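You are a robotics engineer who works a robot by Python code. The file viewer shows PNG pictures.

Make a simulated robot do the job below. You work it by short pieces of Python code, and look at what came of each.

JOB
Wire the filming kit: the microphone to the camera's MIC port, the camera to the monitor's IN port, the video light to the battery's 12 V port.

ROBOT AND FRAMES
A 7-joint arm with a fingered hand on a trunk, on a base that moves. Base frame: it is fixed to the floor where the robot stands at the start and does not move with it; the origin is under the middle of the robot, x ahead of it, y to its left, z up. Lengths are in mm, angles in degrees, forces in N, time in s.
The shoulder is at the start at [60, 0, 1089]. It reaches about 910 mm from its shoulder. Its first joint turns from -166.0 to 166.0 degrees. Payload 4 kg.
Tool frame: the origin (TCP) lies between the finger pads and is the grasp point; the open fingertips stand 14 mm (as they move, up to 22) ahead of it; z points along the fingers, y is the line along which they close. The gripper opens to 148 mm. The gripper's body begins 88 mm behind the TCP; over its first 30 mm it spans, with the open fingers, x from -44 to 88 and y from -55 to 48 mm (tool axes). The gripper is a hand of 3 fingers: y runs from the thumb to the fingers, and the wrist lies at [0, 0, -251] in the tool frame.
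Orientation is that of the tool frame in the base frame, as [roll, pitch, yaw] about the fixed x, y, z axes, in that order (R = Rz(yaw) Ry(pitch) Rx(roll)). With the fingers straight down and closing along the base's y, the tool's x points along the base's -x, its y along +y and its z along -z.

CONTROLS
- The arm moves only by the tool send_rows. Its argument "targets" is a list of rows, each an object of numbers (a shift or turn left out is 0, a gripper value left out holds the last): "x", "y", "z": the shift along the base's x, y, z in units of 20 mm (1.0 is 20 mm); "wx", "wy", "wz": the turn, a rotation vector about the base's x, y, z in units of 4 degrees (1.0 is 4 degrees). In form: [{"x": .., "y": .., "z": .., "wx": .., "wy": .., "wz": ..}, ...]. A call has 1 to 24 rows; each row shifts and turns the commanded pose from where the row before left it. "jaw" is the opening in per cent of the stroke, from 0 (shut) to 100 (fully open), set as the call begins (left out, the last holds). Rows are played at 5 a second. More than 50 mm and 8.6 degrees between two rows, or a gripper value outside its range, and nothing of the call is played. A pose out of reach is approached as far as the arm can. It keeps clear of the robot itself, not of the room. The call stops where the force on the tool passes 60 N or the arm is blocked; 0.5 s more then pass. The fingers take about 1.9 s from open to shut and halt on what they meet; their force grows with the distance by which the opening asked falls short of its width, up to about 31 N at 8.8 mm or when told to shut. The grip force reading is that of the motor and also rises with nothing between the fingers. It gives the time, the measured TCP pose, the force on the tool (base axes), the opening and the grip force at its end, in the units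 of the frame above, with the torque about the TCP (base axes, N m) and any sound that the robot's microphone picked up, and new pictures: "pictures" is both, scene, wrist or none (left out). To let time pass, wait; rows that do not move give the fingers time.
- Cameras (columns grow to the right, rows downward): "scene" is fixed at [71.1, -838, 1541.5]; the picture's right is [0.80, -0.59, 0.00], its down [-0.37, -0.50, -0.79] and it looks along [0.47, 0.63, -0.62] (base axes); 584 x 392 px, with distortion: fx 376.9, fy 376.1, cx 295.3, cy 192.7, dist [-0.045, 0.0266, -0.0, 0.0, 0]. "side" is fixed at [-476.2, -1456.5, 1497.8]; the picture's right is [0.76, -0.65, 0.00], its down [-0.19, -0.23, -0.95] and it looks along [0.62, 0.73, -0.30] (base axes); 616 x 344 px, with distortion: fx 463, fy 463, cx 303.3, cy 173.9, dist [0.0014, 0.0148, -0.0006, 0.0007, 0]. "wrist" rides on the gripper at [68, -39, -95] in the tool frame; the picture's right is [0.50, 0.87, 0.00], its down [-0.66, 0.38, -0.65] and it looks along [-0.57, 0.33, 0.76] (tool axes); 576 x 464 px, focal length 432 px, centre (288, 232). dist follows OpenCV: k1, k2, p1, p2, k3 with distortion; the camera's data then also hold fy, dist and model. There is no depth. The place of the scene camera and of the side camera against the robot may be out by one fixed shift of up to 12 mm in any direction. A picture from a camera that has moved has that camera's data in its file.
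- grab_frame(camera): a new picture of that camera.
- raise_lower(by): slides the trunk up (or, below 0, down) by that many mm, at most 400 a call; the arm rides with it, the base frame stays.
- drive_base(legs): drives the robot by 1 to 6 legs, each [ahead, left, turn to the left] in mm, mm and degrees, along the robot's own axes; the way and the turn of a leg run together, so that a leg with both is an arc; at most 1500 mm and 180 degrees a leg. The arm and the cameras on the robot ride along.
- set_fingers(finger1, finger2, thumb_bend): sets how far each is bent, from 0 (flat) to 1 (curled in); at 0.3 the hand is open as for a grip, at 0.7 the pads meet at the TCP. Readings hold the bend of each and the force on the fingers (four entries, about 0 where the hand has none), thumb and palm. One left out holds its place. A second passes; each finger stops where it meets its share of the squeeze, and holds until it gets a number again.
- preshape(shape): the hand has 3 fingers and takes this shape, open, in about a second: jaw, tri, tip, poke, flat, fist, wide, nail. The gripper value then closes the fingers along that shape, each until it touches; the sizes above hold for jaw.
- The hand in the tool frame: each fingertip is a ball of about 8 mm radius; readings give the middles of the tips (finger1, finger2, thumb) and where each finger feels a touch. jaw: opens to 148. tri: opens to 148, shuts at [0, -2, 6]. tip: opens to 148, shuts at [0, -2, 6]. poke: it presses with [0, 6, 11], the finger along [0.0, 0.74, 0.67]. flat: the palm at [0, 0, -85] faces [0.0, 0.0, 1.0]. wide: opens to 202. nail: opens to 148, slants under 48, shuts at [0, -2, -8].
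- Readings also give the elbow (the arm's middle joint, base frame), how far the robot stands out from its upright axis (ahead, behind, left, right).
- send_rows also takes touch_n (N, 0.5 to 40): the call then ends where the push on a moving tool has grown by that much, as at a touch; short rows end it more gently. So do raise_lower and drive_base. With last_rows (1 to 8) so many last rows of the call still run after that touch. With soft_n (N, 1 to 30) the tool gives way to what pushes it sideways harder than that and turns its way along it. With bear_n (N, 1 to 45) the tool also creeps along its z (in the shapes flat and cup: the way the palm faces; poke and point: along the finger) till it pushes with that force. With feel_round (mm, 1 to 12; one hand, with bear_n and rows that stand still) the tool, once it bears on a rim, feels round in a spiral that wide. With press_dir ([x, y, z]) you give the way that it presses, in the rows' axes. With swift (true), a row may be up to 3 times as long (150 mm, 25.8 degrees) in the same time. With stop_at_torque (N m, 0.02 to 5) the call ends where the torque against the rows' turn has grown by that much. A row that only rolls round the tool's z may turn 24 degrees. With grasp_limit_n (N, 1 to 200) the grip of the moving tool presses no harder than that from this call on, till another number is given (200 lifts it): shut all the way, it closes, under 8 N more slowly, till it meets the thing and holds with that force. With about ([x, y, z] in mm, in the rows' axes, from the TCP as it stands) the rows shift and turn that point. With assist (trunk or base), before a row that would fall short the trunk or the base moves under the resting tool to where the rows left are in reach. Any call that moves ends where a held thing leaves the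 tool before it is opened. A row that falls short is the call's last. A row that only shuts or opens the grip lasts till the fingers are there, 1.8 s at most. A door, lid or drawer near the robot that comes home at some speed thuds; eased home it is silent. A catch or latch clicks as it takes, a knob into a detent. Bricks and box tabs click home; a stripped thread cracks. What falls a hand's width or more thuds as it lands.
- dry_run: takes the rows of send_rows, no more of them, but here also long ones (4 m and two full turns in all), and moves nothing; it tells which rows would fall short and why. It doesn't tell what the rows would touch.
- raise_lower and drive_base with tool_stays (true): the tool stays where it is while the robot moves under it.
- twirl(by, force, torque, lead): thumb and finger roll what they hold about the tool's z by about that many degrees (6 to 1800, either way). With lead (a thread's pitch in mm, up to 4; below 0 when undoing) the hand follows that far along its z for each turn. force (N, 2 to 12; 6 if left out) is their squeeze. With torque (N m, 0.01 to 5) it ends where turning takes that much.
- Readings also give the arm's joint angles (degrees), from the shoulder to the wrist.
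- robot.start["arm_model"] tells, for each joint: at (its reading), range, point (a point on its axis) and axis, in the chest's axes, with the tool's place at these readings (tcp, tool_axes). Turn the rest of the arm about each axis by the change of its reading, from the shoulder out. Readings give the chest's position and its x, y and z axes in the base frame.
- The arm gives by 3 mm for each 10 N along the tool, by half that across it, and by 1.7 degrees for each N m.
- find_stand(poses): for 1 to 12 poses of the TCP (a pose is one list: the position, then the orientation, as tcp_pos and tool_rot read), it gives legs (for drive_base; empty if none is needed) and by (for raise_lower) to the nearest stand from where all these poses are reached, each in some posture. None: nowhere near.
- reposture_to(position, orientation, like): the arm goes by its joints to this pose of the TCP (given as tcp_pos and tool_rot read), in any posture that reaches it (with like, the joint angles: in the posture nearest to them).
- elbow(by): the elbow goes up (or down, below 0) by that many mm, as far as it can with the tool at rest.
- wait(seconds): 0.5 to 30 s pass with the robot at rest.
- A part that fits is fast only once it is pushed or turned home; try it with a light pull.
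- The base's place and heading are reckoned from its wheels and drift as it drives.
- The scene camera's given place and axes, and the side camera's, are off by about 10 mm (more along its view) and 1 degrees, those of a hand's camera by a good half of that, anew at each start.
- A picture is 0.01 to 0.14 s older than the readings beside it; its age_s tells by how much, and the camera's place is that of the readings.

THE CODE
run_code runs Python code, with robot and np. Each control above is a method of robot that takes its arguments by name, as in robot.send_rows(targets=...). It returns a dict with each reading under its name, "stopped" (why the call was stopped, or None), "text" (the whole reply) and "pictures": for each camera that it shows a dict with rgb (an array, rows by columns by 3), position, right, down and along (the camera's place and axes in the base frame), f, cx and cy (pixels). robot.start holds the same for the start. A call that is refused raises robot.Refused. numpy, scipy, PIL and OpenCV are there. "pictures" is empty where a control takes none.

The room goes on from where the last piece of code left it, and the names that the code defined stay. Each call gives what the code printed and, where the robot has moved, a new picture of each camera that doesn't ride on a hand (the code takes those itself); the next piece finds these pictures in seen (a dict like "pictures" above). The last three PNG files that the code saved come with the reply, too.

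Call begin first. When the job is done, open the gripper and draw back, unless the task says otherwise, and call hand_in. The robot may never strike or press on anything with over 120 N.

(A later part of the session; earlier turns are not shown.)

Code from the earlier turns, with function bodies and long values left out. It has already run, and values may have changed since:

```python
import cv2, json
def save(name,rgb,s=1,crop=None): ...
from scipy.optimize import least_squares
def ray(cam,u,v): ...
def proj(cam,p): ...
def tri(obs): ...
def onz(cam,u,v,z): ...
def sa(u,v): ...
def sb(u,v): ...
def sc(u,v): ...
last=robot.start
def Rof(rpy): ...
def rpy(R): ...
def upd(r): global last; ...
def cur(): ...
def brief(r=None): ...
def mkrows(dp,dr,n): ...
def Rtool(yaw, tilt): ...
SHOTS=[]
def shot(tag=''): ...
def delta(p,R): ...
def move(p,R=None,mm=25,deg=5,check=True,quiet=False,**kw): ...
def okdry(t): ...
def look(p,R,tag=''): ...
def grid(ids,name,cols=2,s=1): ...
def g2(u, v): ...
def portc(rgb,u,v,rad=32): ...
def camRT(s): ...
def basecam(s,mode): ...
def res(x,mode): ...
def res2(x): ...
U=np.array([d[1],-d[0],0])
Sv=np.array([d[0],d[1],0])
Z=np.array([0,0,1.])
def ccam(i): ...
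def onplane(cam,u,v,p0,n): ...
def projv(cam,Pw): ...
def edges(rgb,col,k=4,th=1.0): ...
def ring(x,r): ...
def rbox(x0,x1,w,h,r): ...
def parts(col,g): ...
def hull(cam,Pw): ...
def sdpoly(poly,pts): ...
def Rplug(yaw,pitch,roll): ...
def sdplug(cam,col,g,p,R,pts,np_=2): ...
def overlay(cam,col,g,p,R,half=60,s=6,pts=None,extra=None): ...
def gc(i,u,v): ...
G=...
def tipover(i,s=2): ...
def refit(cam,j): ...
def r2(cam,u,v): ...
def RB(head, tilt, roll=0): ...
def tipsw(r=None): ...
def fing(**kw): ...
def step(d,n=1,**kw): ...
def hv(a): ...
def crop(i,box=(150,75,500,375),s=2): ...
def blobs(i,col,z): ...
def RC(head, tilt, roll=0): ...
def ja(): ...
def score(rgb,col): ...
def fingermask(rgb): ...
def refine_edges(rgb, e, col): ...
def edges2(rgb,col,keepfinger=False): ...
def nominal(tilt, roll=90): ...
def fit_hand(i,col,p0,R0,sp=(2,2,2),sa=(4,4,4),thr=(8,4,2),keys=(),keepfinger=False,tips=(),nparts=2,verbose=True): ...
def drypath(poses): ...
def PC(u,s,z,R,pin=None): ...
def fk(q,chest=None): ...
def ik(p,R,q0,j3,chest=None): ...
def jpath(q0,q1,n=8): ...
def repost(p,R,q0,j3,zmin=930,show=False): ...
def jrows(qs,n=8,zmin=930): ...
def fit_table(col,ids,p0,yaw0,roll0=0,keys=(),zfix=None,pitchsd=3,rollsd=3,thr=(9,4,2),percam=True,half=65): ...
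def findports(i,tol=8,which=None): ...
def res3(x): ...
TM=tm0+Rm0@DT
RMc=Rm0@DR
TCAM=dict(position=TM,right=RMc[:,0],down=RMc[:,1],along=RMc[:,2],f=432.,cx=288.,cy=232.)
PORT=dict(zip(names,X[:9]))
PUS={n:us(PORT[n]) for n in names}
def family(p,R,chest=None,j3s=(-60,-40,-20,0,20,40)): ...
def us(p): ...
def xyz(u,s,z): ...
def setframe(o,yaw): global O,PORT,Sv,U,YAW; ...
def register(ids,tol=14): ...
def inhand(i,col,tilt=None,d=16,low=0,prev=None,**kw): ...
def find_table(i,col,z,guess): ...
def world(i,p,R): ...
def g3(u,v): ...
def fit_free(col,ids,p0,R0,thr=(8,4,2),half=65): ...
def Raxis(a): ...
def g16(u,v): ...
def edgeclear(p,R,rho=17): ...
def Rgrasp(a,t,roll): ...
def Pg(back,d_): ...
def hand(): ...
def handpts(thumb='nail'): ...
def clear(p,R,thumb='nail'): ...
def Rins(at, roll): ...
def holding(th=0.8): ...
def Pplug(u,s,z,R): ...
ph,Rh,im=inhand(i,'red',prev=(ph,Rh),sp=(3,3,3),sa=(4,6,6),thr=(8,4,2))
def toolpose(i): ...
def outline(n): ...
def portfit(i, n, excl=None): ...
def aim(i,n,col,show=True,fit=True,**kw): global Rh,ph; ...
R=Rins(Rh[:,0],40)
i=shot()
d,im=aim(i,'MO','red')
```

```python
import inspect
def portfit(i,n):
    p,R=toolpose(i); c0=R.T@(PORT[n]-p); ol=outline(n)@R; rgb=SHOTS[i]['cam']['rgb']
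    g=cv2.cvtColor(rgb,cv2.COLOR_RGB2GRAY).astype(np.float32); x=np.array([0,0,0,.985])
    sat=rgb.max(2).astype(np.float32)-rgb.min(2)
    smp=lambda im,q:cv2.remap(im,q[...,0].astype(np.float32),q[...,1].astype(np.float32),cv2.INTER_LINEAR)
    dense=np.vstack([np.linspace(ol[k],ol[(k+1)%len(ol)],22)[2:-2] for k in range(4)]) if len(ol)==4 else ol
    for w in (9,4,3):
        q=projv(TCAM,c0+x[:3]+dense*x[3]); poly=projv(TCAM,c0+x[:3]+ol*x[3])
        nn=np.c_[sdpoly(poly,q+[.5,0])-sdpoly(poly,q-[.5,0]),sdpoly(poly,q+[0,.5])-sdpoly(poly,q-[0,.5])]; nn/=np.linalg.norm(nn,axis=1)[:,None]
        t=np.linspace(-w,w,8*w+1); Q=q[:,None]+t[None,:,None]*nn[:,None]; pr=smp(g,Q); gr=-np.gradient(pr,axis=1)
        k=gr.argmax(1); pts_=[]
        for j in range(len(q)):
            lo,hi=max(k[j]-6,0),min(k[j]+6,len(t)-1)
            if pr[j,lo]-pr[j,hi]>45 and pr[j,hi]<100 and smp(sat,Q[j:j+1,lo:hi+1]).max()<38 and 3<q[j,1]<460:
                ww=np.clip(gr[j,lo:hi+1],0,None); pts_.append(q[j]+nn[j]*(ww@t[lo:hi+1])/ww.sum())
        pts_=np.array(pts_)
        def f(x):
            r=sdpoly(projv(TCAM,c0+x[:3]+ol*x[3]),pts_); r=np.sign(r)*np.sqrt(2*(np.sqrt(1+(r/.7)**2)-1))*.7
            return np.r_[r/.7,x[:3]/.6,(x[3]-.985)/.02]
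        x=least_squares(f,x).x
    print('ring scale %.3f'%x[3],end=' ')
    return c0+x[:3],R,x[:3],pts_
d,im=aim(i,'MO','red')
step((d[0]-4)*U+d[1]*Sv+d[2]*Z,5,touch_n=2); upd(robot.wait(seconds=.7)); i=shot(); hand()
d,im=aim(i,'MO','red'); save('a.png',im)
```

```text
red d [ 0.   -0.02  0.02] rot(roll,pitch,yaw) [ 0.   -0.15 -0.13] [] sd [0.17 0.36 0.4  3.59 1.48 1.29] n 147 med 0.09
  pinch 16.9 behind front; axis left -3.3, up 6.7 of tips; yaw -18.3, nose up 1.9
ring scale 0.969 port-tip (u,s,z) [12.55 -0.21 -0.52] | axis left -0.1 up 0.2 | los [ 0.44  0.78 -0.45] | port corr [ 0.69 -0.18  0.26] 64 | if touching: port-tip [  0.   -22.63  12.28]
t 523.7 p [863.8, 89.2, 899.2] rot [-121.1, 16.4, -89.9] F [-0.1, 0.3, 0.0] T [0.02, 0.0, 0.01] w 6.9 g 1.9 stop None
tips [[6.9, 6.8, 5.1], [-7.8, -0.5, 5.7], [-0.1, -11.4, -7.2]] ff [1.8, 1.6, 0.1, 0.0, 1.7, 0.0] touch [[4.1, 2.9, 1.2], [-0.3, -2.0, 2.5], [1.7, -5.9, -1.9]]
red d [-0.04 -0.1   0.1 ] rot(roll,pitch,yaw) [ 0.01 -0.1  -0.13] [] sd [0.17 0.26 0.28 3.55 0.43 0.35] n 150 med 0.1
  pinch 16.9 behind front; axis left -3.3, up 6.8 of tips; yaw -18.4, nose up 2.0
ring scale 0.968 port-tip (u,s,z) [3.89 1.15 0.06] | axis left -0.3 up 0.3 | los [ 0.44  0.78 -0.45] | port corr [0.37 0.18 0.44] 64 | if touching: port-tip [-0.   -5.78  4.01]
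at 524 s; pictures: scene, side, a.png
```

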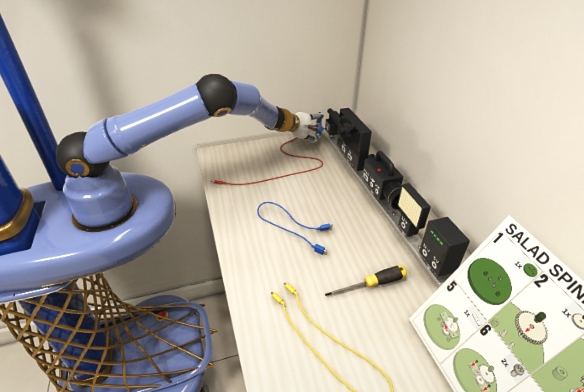

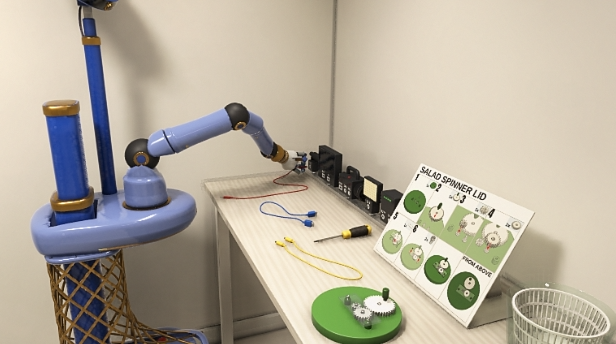

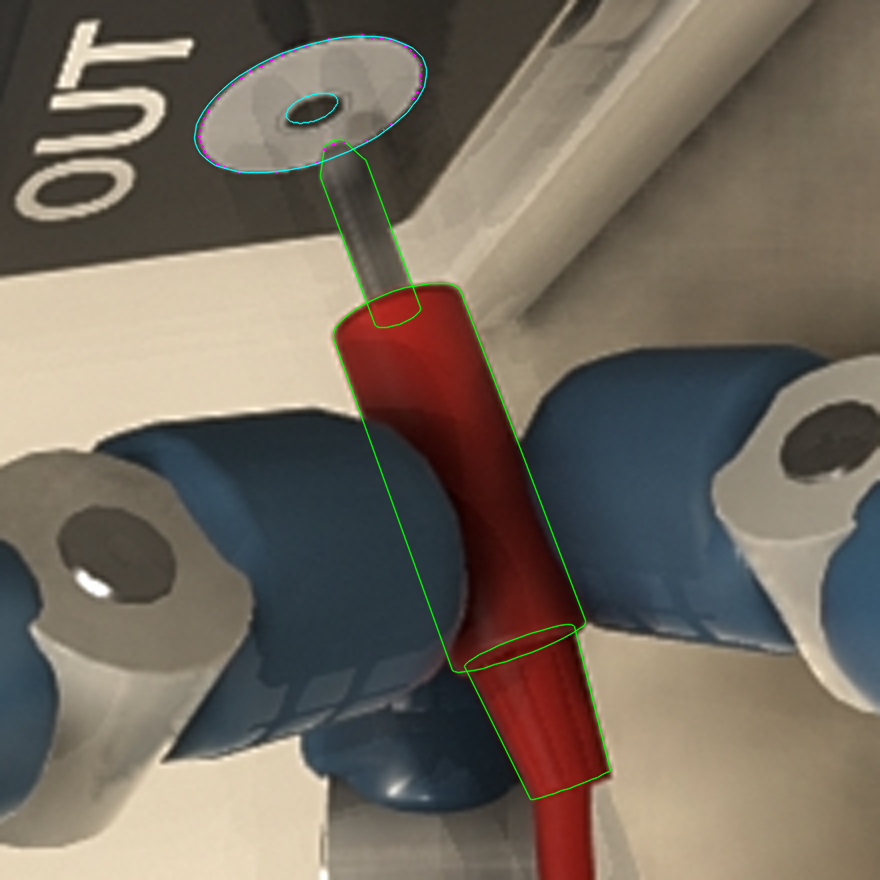

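```python
def creep(dv,n=1,hold=5,**kw):
    rows=mkrows(np.array(dv,float),np.zeros(3),n)+[{}]*hold
    r=upd(robot.send_rows(targets=rows,**kw)); mf=r.get('mean force',r['ft_force'])
    snd=[l for l in r['text'].split('\n') if any(w in l for w in('sound','click','heard','thud'))]
    print('F(u,s,z)',np.array([U,Sv,Z])@np.array(mf),'ff',r['finger forces'],r['stopped'] or '',snd or ''); return r
def z2(i,s=5,half=48,c=None):
    c=projv(TCAM,ph+Rh[:,0]*5)[0] if c is None else c; x0,y0=int(c[0])-half,int(c[1])-half
    return cv2.resize(np.ascontiguousarray(SHOTS[i]['cam']['rgb'][max(y0,0):y0+2*half,x0:x0+2*half]),(2*half*s,2*half*s),interpolation=cv2.INTER_CUBIC)
ids=[]; cc=projv(TCAM,ph+Rh[:,0]*8)[0]
creep(2.5*U+1.0*Sv,2); ids.append(shot()); d,im=aim(ids[-1],'MO','red')
for k in range(3):
    creep(1.3*U+(d[1]*Sv+d[2]*Z)*(k==0),1); ids.append(shot()); p_old=ph.copy(); d,im=aim(ids[-1],'MO','red')
    if np.linalg.norm(ph-p_old)>0.6: break
save('a.png',np.hstack([z2(i,5,48,cc) for i in ids]))
```

```text
F(u,s,z) [ 0.04  0.03 -0.02] ff [1.8, 1.7, 0.0, 0.0, 1.9, 0.1]  
red d [-0.02 -0.06  0.05] rot(roll,pitch,yaw) [ 0.   -0.03 -0.05] [] sd [0.17 0.36 0.4  3.34 1.51 1.3 ] n 150 med 0.1
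  pinch 16.8 behind front; axis left -3.4, up 6.8 of tips; yaw -18.5, nose up 2.0
ring scale 0.969 port-tip (u,s,z) [ 1.55  0.01 -0.08] | axis left -0.3 up 0.3 | los [ 0.44  0.78 -0.45] | port corr [-0.24  0.24 -0.07] 58 | if touching: port-tip [-0.   -2.75  1.49]
F(u,s,z) [ 0.08  0.07 -0.21] ff [1.9, 1.6, 0.1, 0.0, 1.8, 0.0]  
red d [ 0.01 -0.03  0.03] rot(roll,pitch,yaw) [ 0.   -0.26 -0.22] [] sd [0.12 0.   0.07 3.68 1.32 1.11] n 150 med 0.09
  pinch 16.9 behind front; axis left -3.3, up 6.8 of tips; yaw -18.7, nose up 2.3
ring scale 0.967 port-tip (u,s,z) [0.42 0.29 0.27] | axis left -0.6 up 0.5 | los [ 0.44  0.78 -0.45] | port corr [ 0.04 -0.25 -0.66] 56 | if touching: port-tip [ 0.   -0.46  0.7 ]
F(u,s,z) [-0.06 -0.35 -0.2 ] ff [1.8, 1.6, 0.0, 0.0, 1.8, 0.1]  
red d [-0.01 -0.03  0.03] rot(roll,pitch,yaw) [-0.   -0.06 -0.05] [] sd [0.17 0.37 0.42 3.7  1.52 1.33] n 149 med 0.09
  pinch 16.9 behind front; axis left -3.3, up 6.8 of tips; yaw -18.8, nose up 2.4
ring scale 0.966 port-tip (u,s,z) [-1.11 -0.62  0.7 ] | axis left -0.7 up 0.6 | los [ 0.44  0.78 -0.44] | port corr [0.14 0.22 0.22] 56 | if touching: port-tip [-0.    1.34 -0.42]
F(u,s,z) [-0.06  0.03 -0.38] ff [1.8, 1.6, 0.0, 0.1, 1.6, 0.0]  
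red d [-0.04 -0.05  0.03] rot(roll,pitch,yaw) [ 0.01 -0.14 -0.19] [] sd [0.16 0.37 0.41 3.74 1.5  1.31] n 144 med 0.09
  pinch 16.9 behind front; axis left -3.3, up 6.8 of tips; yaw -18.9, nose up 2.5
ring scale 0.967 port-tip (u,s,z) [-1.95  0.02 -0.18] | axis left -0.9 up 0.6 | los [ 0.44  0.78 -0.45] | port corr [ 0.59 -0.25 -0.15] 56 | if touching: port-tip [ 0.    3.49 -2.17]
at 530 s; pictures: scene, side, a.png
```

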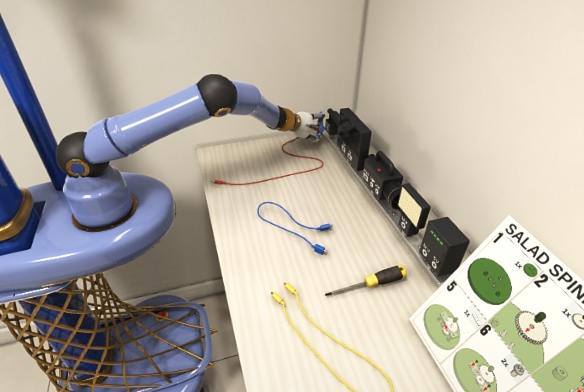

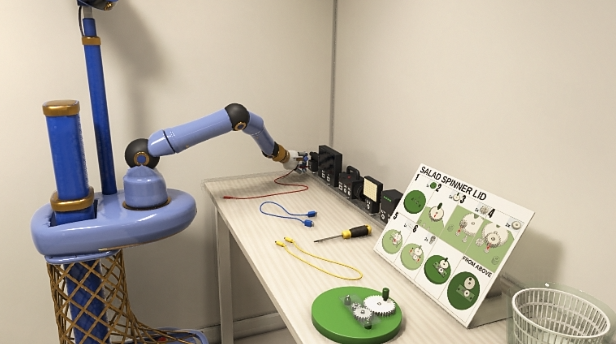

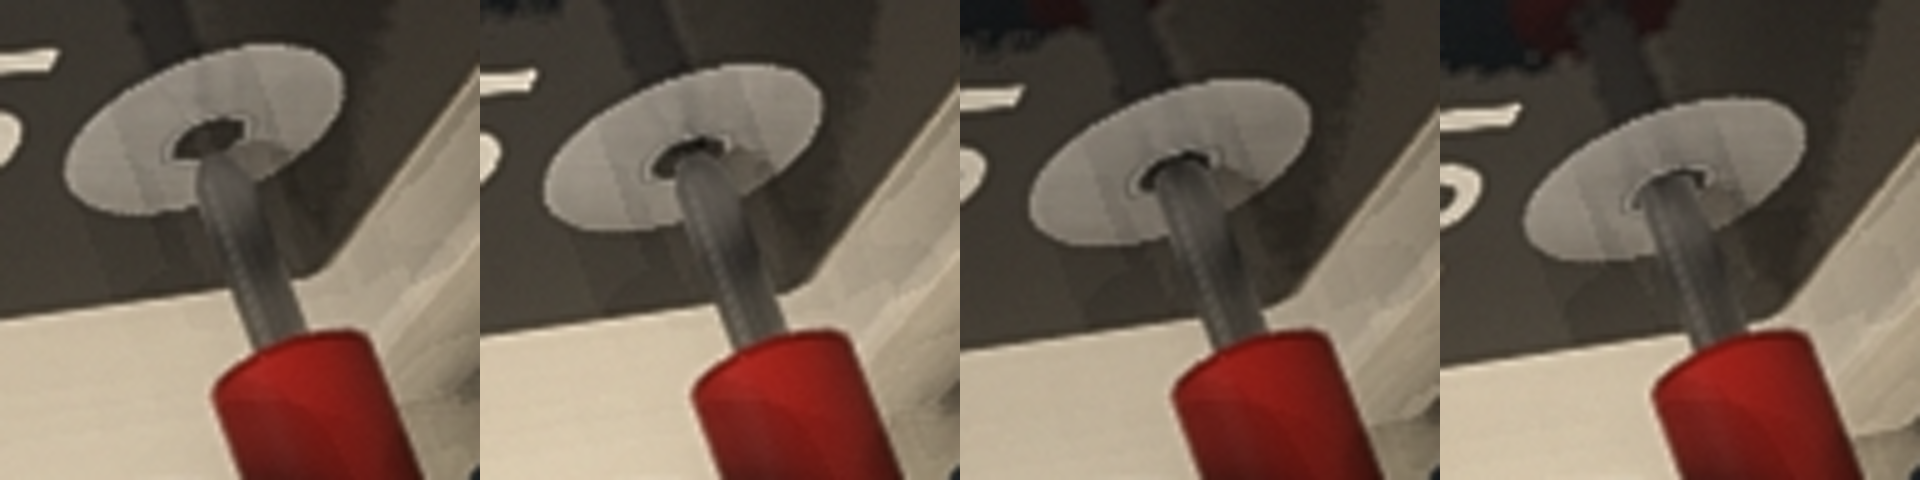

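```python
i=shot()
print(aim(i,'MO','red')[0])
hand(); ja()
```

```text
red d [ 0.07  0.09 -0.08] rot(roll,pitch,yaw) [-0.   -0.34 -0.25] [] sd [0.15 0.35 0.39 3.72 0.39 0.43] n 154 med 0.1
  pinch 17.0 behind front; axis left -3.1, up 6.6 of tips; yaw -19.2, nose up 2.8
ring scale 0.967 port-tip (u,s,z) [-2.02 -0.   -0.19] | axis left -1.3 up 0.8 | los [ 0.44  0.78 -0.45] | port corr [ 0.59 -0.25 -0.15] 56 | if touching: port-tip [-0.    3.59 -2.24]
[-2.02 -0.   -0.19]
tips [[6.9, 6.8, 5.1], [-7.8, -0.5, 5.7], [-0.1, -11.4, -7.2]] ff [1.8, 1.6, 0.0, 0.1, 1.6, 0.0] touch [[4.0, 2.3, 1.3], [-0.4, -2.5, 3.1], [1.9, -5.5, -2.0]]
J [7.0, 65.8, 43.4, 82.8, 23.5, -20.6, 136.5] elbow [ 410.08   68.33 1203.1 ]
at 530 s; pictures: none, as the robot has not moved
```

```python
for k in range(3):
    creep(1.3*U,1,5)
i=shot(); d,im=aim(i,'MO','red'); save('a',im,1)
```

```text
F(u,s,z) [-0.9   0.3  -0.15] ff [1.8, 1.6, 0.0, 0.0, 1.8, 0.0]  
F(u,s,z) [-2.05 -0.13 -0.27] ff [2.0, 1.7, 0.0, 0.0, 2.0, 0.1]  
F(u,s,z) [-2.1   0.3  -0.18] ff [2.0, 1.7, 0.0, 0.1, 2.1, 0.0]  
red d [-1.14  0.07 -0.54] rot(roll,pitch,yaw) [-0.17  0.37  0.42] [] sd [0.18 0.42 0.47 3.58 1.41 1.23] n 150 med 0.09
  pinch 15.9 behind front; axis left -2.8, up 6.1 of tips; yaw -18.8, nose up 2.5
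ring scale 0.965 port-tip (u,s,z) [-3.98 -0.39  0.33] | axis left -0.7 up 0.6 | los [ 0.43  0.78 -0.45] | port corr [ 0.85 -0.07  0.34] 54 | if touching: port-tip [ 0.    6.86 -3.83]
Traceback (most recent call last):
  File "code89", line 3, in <module>
    i=shot(); d,im=aim(i,'MO','red'); save('a',im,1)
                                      ~~~~^^^^^^^^^^
  File "code1", line 14, in save
    Image.fromarray(im).save(name)
    ~~~~~~~~~~~~~~~~~~~~~~~~^^^^^^
ValueError: unknown file extension:
at 534 s; pictures: scene, side
```

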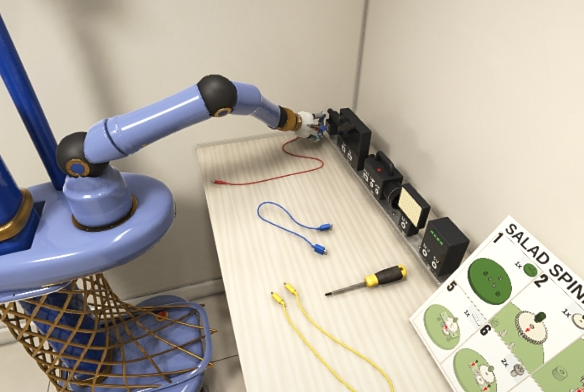

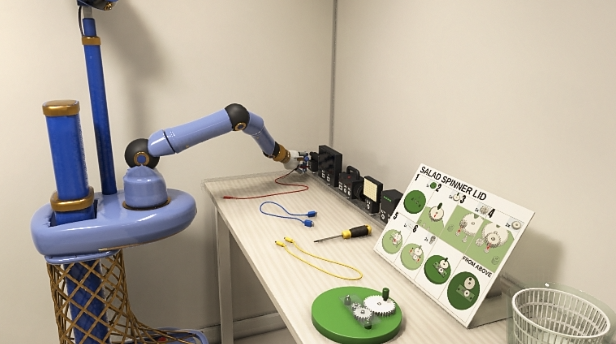

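```python
save('a.png',im,1); save('b.png',SHOTS[i]['cam']['rgb'],2)
print(ph,Rh[:,0]); hand(); print(last['bend']); print(last['text'])
```

```text
[  7.83 -10.25  12.6 ] [ 0.32 -0.58  0.75]
tips [[5.5, 7.8, 4.1], [-5.7, -1.3, 6.3], [-0.9, -9.9, -8.0]] ff [2.0, 1.7, 0.0, 0.1, 2.1, 0.0] touch [[4.7, 3.6, 0.8], [-1.2, -1.3, 3.0], [3.0, -5.7, -1.7]]
[0.7, 0.71, 0.6]
time: 533.7
tcp_pos: [871.7, 87.0, 899.5]
tool_rot: [-121.1, 16.4, -89.9]
ft_force: [-1.1, 0.3, -1.0]
mean force: [-1.89, 0.97, -0.18]
ft_torque: [0.01, 0.02, 0.02]
width: 6.9
grip_force: 2.8
shape: fingers
bend: [0.7, 0.71, 0.6]
finger forces: [2.0, 1.7, 0.0, 0.1, 2.1, 0.0]
fingertips: [[5.5, 7.8, 4.1], [-5.7, -1.3, 6.3], [-0.9, -9.9, -8.0]]
touch: [[4.7, 3.6, 0.8], [-1.2, -1.3, 3.0], [3.0, -5.7, -1.7]]
joint angles: [6.7, 66.0, 43.1, 81.9, 23.8, -20.1, 136.3]
elbow: [414.8, -70.6, 1201.4]
joints allow a turn about the tool's z of: [120.0, -360.0]
trunk travel left (down, up): [-524.0, 66.0]
robot x, y, heading: [56.5, 67.1, -19.0]
stands out: [777.0, 329.0, 317.0, 320.0]
chest position: [58.2, 65.5, 1088.0]
chest axes: [[0.9456, -0.3252, 0.0001], [0.3252, 0.9456, -0.0001], [0.0, 0.0001, 1.0]]
at 534 s; pictures: a.png, b.png
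```

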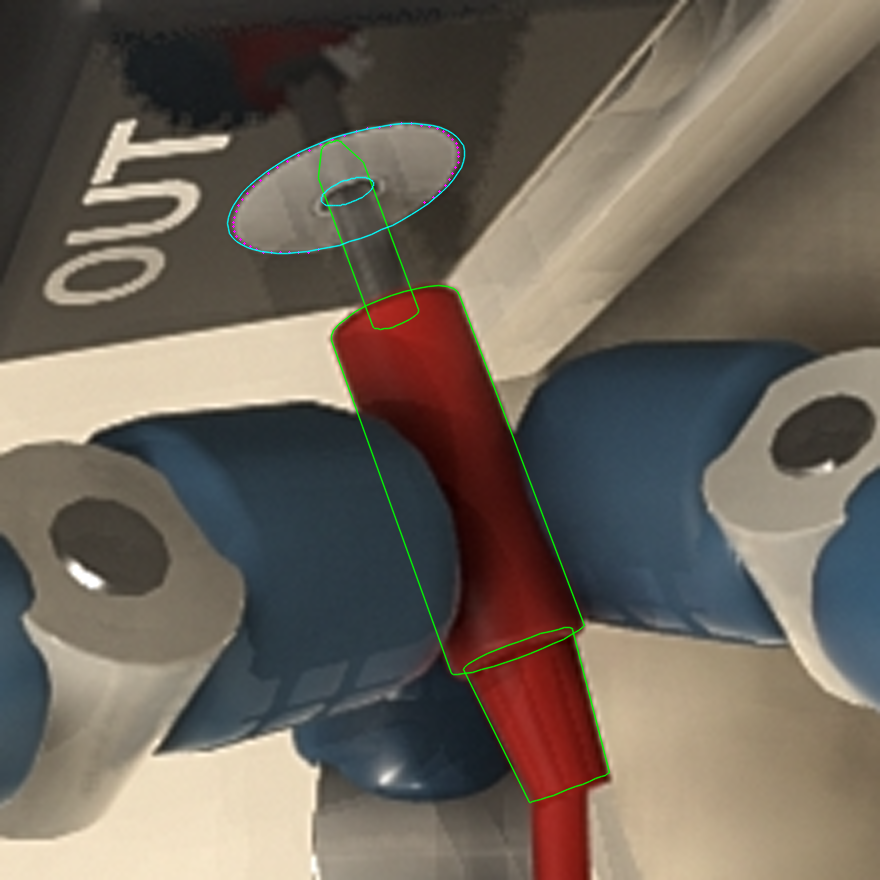

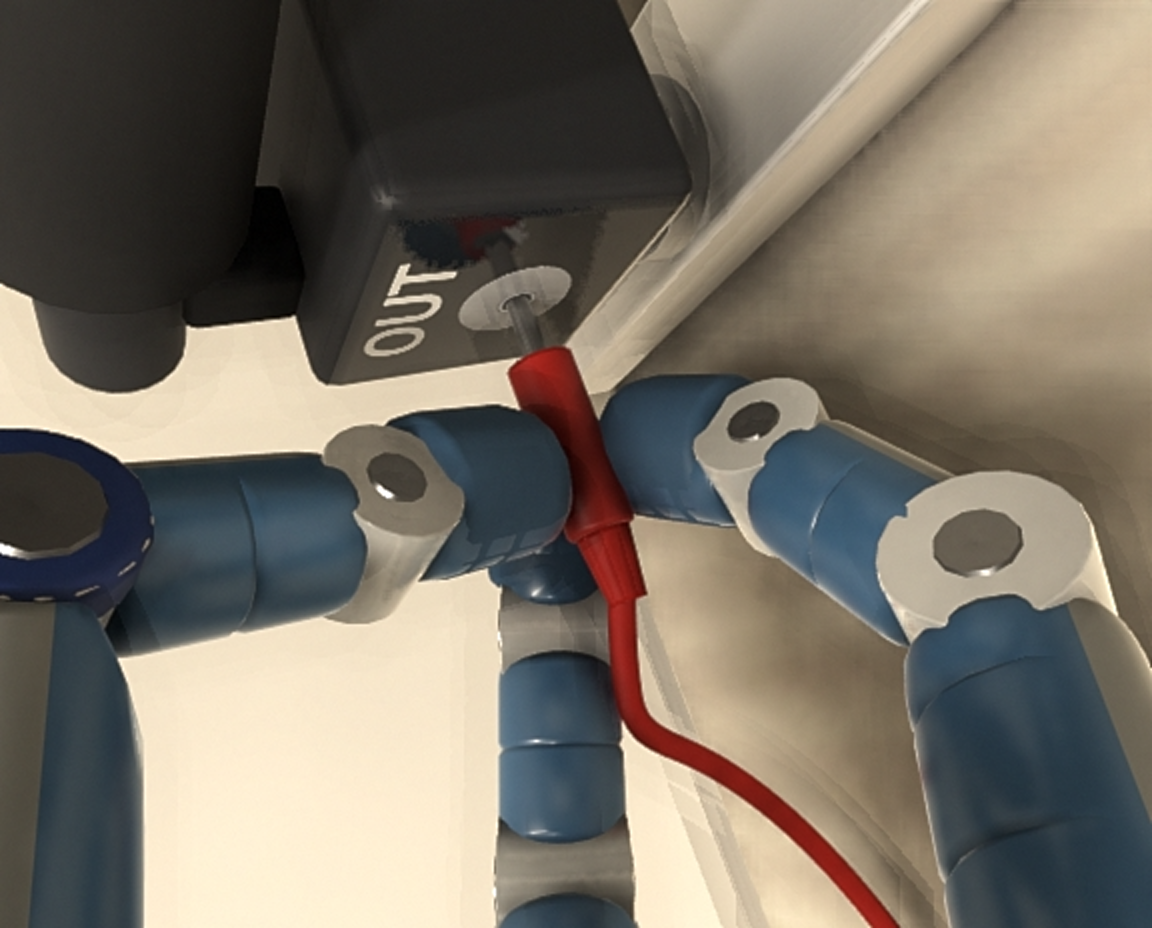

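```python
creep(1.3*U,1,5); hand()
i=shot(); d,im=aim(i,'MO','red'); save('a.png',im,1)
```

```text
F(u,s,z) [-2.64  0.29  0.05] ff [2.2, 1.6, 0.0, 0.0, 2.5, 0.0]  
tips [[5.5, 7.8, 4.1], [-5.7, -1.3, 6.3], [-0.9, -9.9, -8.0]] ff [2.2, 1.6, 0.0, 0.0, 2.5, 0.0] touch [[4.0, 2.6, 1.1], [-1.0, -1.8, 2.5], [3.2, -6.6, -1.2]]
red d [-1.11  0.17 -0.17] rot(roll,pitch,yaw) [0.64 0.12 1.4 ] [] sd [0.19 0.42 0.48 3.35 1.47 1.26] n 144 med 0.09
  pinch 14.7 behind front; axis left -3.0, up 6.0 of tips; yaw -17.4, nose up 2.4
ring scale 0.963 port-tip (u,s,z) [-4.12 -0.27  0.25] | axis left 0.6 up 1.0 | los [ 0.42  0.79 -0.45] | port corr [0.24 0.22 0.27] 47 | if touching: port-tip [ 0.    7.43 -4.14]
at 535 s; pictures: scene, side, a.png
```

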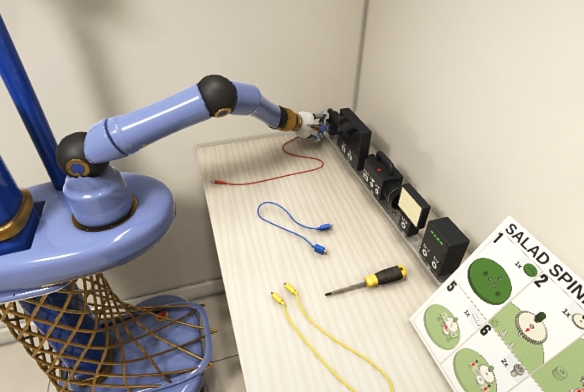

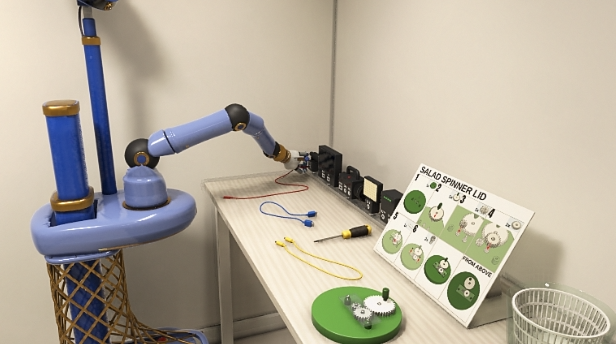

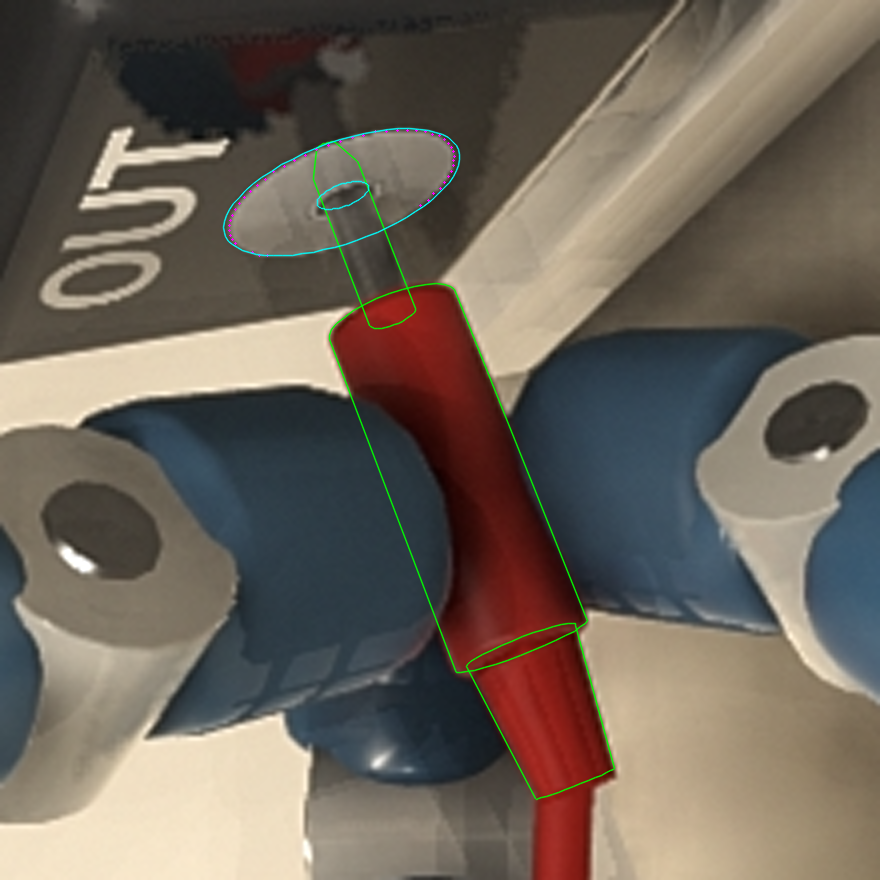

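```python
for k in range(3):
    creep(-0.9*U,1,5)
    i=shot(); d,im=aim(i,'MO','red')
hand()
save('a.png',im,1)
```

```text
F(u,s,z) [-1.22 -0.04  0.27] ff [2.0, 1.6, 0.0, 0.0, 2.4, 0.0]  
red d [0.16 0.01 0.1 ] rot(roll,pitch,yaw) [0.26 0.53 0.46] [] sd [0.18 0.37 0.44 3.3  1.45 1.21] n 143 med 0.08
  pinch 14.8 behind front; axis left -3.2, up 6.2 of tips; yaw -16.9, nose up 1.9
ring scale 0.965 port-tip (u,s,z) [-4.07 -0.46  0.35] | axis left 1.2 up 0.7 | los [ 0.42  0.79 -0.45] | port corr [0.21 0.23 0.29] 47 | if touching: port-tip [-0.    7.13 -3.97]
F(u,s,z) [ 0.47 -0.29  0.25] ff [2.0, 1.6, 0.1, 0.0, 2.7, 0.0]  
red d [ 0.58 -0.11  0.25] rot(roll,pitch,yaw) [-0.55 -0.13 -0.23] [] sd [0.19 0.37 0.44 3.32 1.44 1.22] n 143 med 0.1
  pinch 15.4 behind front; axis left -3.2, up 6.4 of tips; yaw -17.1, nose up 2.0
ring scale 0.965 port-tip (u,s,z) [-3.89 -0.44  0.32] | axis left 1.0 up 0.7 | los [ 0.43  0.79 -0.45] | port corr [ 0.6  -0.34 -0.37] 46 | if touching: port-tip [ 0.    6.7  -3.75]
F(u,s,z) [ 0.36 -0.44  0.04] ff [2.0, 1.5, 0.1, 0.0, 2.0, 0.1]  
red d [-0.08 -0.45 -0.14] rot(roll,pitch,yaw) [-0.07  1.   -1.09] [] sd [0.19 0.37 0.43 3.31 1.44 1.25] n 145 med 0.09
  pinch 15.3 behind front; axis left -3.4, up 6.6 of tips; yaw -18.2, nose up 1.0
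ring scale 0.969 port-tip (u,s,z) [-2.98 -0.22  0.24] | axis left 0.2 up -0.7 | los [ 0.43  0.78 -0.45] | port corr [ 0.73 -0.37 -0.22] 56 | if touching: port-tip [ 0.    5.23 -2.92]
tips [[5.5, 7.8, 4.1], [-5.7, -1.3, 6.3], [-0.5, -10.2, -8.8]] ff [2.0, 1.5, 0.1, 0.0, 2.0, 0.1] touch [[4.6, 2.7, 0.6], [-1.0, -2.5, 2.8], [2.4, -6.3, -1.7]]
at 539 s; pictures: scene, side, a.png
```

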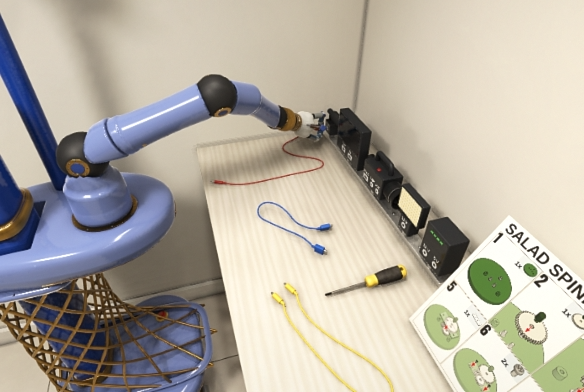

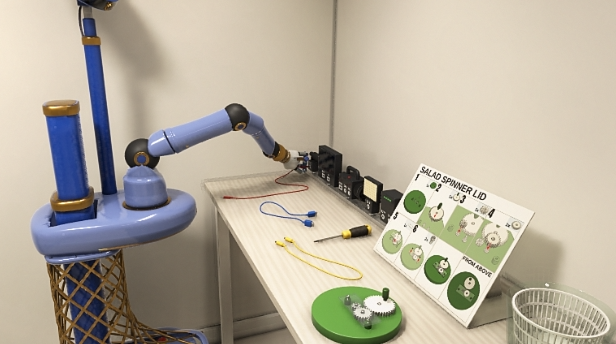

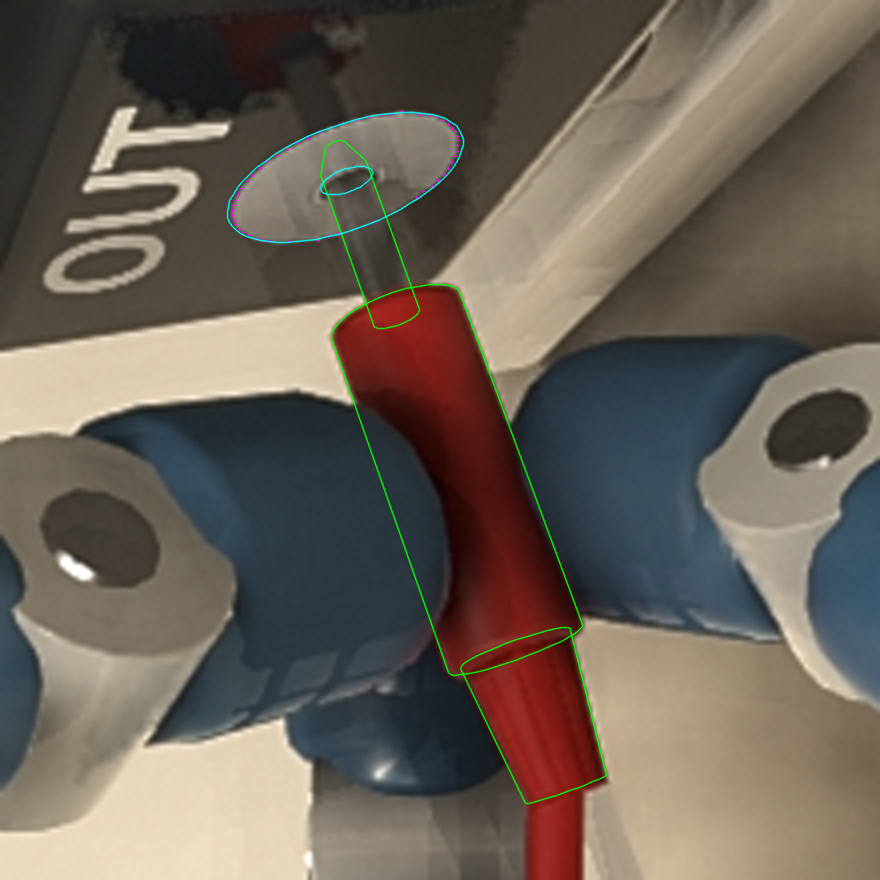

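```python
import linecache,re
keys=[k for k in linecache.cache if k.startswith('code')]
keys.sort(key=lambda k:int(k[4:]))
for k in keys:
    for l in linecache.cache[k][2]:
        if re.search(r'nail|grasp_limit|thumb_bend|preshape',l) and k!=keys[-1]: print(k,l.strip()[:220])
seenT=set()
for j,s in enumerate(SHOTS):
    t=tuple(np.round(s['tips'],0).ravel())
    if t not in seenT:
        seenT.add(t); print(j,s['tips'].tolist())
```

```text
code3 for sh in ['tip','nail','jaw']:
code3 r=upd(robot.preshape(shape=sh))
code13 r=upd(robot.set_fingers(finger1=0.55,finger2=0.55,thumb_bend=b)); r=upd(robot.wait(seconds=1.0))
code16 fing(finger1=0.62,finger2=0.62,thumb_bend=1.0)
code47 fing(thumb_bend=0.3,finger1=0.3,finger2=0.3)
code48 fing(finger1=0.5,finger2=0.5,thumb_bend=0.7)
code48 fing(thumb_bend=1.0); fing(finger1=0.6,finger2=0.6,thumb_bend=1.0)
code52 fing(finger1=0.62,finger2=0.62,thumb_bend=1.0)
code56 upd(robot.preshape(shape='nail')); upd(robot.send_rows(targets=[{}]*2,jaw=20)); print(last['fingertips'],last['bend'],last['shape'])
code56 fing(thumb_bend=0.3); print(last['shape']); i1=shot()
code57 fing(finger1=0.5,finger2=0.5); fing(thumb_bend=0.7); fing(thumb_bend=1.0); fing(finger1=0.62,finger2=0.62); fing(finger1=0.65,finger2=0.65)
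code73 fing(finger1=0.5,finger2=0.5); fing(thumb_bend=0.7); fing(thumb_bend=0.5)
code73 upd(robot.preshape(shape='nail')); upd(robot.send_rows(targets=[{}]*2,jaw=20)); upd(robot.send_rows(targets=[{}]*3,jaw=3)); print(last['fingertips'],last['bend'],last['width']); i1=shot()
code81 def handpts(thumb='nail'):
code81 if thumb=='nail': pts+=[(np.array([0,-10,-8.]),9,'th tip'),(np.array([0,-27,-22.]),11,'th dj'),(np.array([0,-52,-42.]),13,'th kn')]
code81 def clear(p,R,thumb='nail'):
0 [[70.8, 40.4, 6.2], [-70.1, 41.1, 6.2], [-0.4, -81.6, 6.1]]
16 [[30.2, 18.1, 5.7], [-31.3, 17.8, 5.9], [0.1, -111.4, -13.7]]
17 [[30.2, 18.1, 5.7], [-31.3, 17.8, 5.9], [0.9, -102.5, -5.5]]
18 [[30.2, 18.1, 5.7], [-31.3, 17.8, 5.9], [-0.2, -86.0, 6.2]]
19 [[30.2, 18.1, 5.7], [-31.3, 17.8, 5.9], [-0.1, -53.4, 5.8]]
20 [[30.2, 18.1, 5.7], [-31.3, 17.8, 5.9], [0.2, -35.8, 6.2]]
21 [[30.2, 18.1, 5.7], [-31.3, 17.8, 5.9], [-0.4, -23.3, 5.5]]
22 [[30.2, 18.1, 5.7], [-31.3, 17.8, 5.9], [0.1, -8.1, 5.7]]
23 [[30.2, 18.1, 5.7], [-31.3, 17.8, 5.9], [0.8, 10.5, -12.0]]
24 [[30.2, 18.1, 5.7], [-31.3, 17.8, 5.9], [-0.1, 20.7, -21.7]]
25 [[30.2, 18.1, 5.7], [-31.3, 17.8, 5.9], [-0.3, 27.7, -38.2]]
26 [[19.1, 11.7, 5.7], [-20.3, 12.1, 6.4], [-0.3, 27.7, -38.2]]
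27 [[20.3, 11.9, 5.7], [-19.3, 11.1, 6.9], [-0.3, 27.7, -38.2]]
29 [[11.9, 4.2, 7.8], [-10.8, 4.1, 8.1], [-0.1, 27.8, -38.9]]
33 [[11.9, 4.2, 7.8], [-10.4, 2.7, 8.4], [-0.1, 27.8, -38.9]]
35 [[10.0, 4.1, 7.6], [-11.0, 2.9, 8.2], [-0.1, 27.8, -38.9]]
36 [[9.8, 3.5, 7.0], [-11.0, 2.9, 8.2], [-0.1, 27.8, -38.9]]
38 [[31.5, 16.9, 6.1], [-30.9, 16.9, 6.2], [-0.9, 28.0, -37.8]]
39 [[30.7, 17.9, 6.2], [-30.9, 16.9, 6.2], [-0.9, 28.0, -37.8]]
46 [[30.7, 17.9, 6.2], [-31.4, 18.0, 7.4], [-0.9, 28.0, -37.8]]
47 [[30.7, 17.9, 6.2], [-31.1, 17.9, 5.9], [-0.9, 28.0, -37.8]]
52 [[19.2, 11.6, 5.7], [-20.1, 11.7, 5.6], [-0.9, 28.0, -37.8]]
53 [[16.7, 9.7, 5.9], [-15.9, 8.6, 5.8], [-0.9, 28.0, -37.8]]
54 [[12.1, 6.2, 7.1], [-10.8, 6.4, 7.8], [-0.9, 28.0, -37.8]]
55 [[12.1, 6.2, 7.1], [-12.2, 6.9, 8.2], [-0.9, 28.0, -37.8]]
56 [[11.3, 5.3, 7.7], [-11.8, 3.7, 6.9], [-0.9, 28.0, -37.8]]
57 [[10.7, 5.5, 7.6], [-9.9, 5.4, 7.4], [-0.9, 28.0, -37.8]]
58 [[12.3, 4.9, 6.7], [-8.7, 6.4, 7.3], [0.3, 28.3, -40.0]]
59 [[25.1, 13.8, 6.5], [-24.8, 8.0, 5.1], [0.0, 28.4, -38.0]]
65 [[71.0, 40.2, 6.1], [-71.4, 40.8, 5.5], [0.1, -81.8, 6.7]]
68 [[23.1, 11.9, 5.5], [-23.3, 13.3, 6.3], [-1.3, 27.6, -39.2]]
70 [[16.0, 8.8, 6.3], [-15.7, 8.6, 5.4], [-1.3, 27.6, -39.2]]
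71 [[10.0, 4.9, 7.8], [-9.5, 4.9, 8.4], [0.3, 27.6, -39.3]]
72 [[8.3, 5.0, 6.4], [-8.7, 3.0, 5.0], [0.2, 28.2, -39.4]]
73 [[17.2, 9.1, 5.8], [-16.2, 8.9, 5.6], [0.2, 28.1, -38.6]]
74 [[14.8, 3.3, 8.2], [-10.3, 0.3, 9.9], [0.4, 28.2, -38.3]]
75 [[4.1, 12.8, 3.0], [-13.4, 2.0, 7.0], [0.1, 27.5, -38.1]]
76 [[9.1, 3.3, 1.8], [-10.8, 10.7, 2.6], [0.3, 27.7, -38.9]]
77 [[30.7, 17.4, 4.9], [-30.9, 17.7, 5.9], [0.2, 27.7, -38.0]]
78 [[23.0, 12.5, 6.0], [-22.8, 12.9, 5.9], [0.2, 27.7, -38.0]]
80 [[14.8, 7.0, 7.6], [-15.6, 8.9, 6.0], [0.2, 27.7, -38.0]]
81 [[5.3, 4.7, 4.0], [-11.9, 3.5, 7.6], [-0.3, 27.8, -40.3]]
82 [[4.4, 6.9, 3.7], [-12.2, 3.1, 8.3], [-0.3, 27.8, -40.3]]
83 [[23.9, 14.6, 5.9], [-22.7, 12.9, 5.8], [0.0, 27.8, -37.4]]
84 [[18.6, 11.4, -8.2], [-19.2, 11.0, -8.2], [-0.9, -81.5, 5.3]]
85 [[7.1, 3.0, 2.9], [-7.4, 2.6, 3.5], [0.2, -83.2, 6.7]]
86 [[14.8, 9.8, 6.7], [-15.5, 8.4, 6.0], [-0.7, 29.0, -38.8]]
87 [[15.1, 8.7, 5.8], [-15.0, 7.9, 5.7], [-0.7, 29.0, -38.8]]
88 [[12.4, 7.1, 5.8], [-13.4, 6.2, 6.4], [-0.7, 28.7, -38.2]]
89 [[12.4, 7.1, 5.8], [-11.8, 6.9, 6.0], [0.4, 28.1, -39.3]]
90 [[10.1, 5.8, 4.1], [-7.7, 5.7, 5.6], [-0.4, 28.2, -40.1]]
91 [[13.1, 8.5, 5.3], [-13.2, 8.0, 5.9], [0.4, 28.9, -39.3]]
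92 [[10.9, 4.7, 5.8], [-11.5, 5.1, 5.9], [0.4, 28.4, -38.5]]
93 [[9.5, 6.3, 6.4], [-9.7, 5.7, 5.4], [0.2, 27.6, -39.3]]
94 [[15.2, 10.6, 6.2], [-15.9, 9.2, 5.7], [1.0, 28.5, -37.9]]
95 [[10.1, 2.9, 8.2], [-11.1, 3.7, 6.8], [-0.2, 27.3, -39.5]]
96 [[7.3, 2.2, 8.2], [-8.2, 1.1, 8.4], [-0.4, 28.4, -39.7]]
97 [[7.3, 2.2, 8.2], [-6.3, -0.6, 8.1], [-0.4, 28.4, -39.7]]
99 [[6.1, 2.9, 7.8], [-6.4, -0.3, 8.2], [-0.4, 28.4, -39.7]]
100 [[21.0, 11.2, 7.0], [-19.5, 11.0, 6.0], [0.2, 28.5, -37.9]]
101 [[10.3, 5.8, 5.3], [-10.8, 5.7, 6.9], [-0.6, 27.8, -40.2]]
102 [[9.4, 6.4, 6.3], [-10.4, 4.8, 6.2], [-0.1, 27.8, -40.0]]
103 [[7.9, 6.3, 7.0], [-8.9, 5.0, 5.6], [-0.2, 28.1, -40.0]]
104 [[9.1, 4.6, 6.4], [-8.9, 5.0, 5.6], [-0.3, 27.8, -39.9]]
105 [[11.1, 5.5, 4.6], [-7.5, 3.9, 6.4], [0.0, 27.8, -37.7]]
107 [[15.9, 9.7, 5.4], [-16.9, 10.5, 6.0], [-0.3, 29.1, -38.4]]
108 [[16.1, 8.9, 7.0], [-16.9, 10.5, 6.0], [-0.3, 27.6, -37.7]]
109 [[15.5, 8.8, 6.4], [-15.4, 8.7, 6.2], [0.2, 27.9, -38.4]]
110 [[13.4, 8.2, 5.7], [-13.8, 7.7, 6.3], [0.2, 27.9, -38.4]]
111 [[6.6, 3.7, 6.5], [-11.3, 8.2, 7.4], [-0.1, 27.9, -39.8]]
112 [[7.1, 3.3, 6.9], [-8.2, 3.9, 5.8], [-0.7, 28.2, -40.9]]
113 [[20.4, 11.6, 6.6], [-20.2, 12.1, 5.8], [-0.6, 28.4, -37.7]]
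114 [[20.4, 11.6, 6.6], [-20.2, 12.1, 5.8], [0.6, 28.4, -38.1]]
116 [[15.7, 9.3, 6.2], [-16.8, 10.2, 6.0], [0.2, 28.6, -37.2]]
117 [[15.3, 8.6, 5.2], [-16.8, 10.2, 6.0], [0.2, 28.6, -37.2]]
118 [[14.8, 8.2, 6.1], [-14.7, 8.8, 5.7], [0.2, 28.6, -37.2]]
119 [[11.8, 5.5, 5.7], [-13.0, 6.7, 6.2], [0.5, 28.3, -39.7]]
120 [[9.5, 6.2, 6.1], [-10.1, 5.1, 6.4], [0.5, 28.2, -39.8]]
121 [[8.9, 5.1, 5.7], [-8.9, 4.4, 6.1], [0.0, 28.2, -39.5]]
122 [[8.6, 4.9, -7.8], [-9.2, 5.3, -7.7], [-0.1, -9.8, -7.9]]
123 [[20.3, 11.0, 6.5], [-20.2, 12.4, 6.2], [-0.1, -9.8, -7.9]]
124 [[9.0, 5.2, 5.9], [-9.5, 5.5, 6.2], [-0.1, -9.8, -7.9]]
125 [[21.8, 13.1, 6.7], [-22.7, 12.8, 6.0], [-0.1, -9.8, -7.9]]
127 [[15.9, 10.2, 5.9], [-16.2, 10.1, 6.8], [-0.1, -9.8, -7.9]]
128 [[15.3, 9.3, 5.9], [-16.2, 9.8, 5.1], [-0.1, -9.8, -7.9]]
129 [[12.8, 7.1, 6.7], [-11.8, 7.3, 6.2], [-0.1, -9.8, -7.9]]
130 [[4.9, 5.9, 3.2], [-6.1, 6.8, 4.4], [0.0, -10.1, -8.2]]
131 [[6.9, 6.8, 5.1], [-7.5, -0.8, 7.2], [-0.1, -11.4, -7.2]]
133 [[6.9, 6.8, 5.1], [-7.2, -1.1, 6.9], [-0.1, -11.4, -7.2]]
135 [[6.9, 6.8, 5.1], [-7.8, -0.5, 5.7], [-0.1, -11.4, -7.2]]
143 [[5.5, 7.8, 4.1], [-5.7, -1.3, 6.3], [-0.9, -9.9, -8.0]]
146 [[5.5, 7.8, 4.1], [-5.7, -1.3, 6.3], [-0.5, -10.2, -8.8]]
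at 539 s; pictures: none, as the robot has not moved
```

```python
creep(0.9*U,1,3)
fing(finger1=0.71,finger2=0.71); creep(np.zeros(3),1,3); hand()
i=shot(); d,im=aim(i,'MO','red'); save('a.png',im,1)
```

```text
F(u,s,z) [-1.14 -0.   -0.05] ff [2.0, 1.5, 0.1, 0.0, 2.2, 0.1]  
bend [0.68, 0.7, 0.6] tips [[8.2, 6.3, 6.3], [-6.4, 4.2, 5.5], [0.0, -10.9, -6.4]] ff [0.3, 0.4, 0.1, 0.1, 0.7, 0.0] g 1.1 F [-0.2, 0.2, -0.1] None
F(u,s,z) [-1.55 -0.15 -0.16] ff [8.1, 0.0, 0.0, 0.0, 7.3, 0.0]  
tips [[8.1, 2.3, 8.0], [-6.4, 2.5, 3.7], [-0.4, -13.2, -6.8]] ff [8.1, 0.0, 0.0, 0.0, 7.3, 0.0] touch [[7.3, -1.5, 5.2], None, [4.6, -9.8, 0.0]]
red d [ 1.84 -0.49  1.15] rot(roll,pitch,yaw) [0.2  2.38 1.27] [] sd [0.16 0.13 0.1  3.61 1.09 0.95] n 147 med 0.2
  pinch 15.4 behind front; axis left -3.8, up 8.0 of tips; yaw -16.8, nose up -1.4
ring scale 0.963 port-tip (u,s,z) [-4.57 -0.38  0.22] | axis left 2.2 up -2.5 | los [ 0.44  0.78 -0.45] | port corr [ 0.62 -0.23 -0.17] 47 | if touching: port-tip [-0.    7.7  -4.44]
at 542 s; pictures: scene, side, a.png
```

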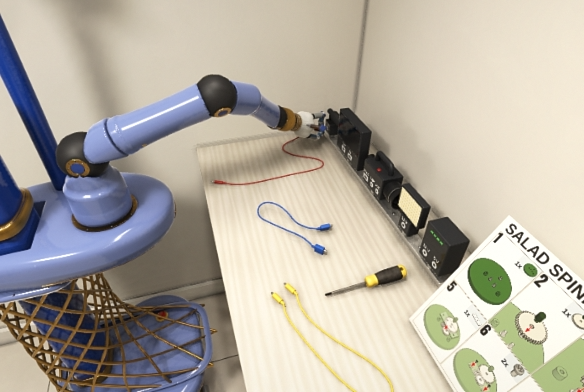

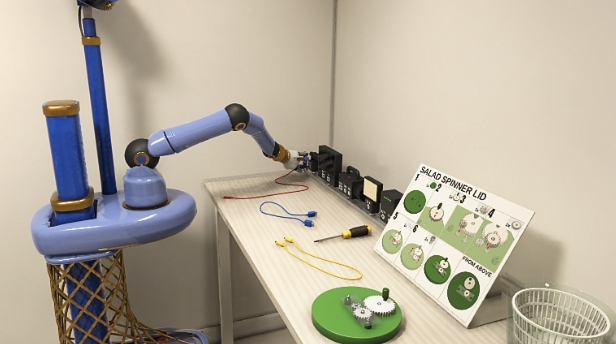

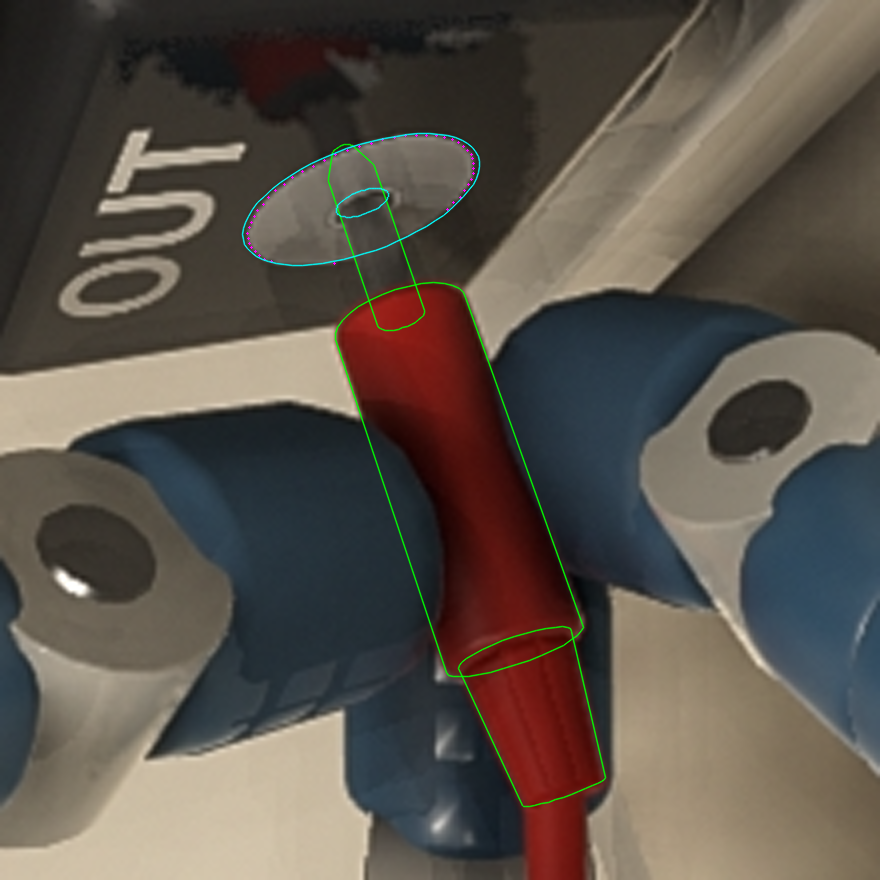

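```python
creep(0.5*U+0.8*Sv-0.9*Z,1,4)
for k in range(2):
    r=creep(1.3*U,1,4)
hand()
i=shot(); d,im=aim(i,'MO','red'); save('a.png',im,1)
```

```text
F(u,s,z) [-2.53 -0.2  -0.12] ff [7.8, 0.1, 0.0, 0.0, 6.9, 0.0]  
F(u,s,z) [-3.9   0.18 -0.73] ff [8.1, 0.0, 0.0, 0.0, 6.6, 0.1]  
F(u,s,z) [-3.17 -0.22 -0.44] ff [8.1, 0.0, 0.0, 0.0, 6.9, 0.0]  
tips [[8.9, 2.3, 6.5], [-6.4, 2.5, 3.7], [0.0, -11.6, -7.5]] ff [8.1, 0.0, 0.0, 0.0, 6.9, 0.0] touch [[6.7, -1.5, 5.1], None, [3.7, -10.2, -1.0]]
red d [-0.48 -0.06  0.65] rot(roll,pitch,yaw) [-0.21  0.14  1.26] [] sd [0.2  0.32 0.34 3.62 1.44 1.27] n 148 med 0.23
  pinch 15.3 behind front; axis left -3.7, up 8.3 of tips; yaw -15.6, nose up -1.5
ring scale 0.953 port-tip (u,s,z) [-7.33 -1.58  0.77] | axis left 3.5 up -2.3 | los [ 0.44  0.78 -0.44] | port corr [0.6  0.07 0.16] 37 | if touching: port-tip [-0.   11.54 -6.7 ]
at 545 s; pictures: scene, side, a.png
```

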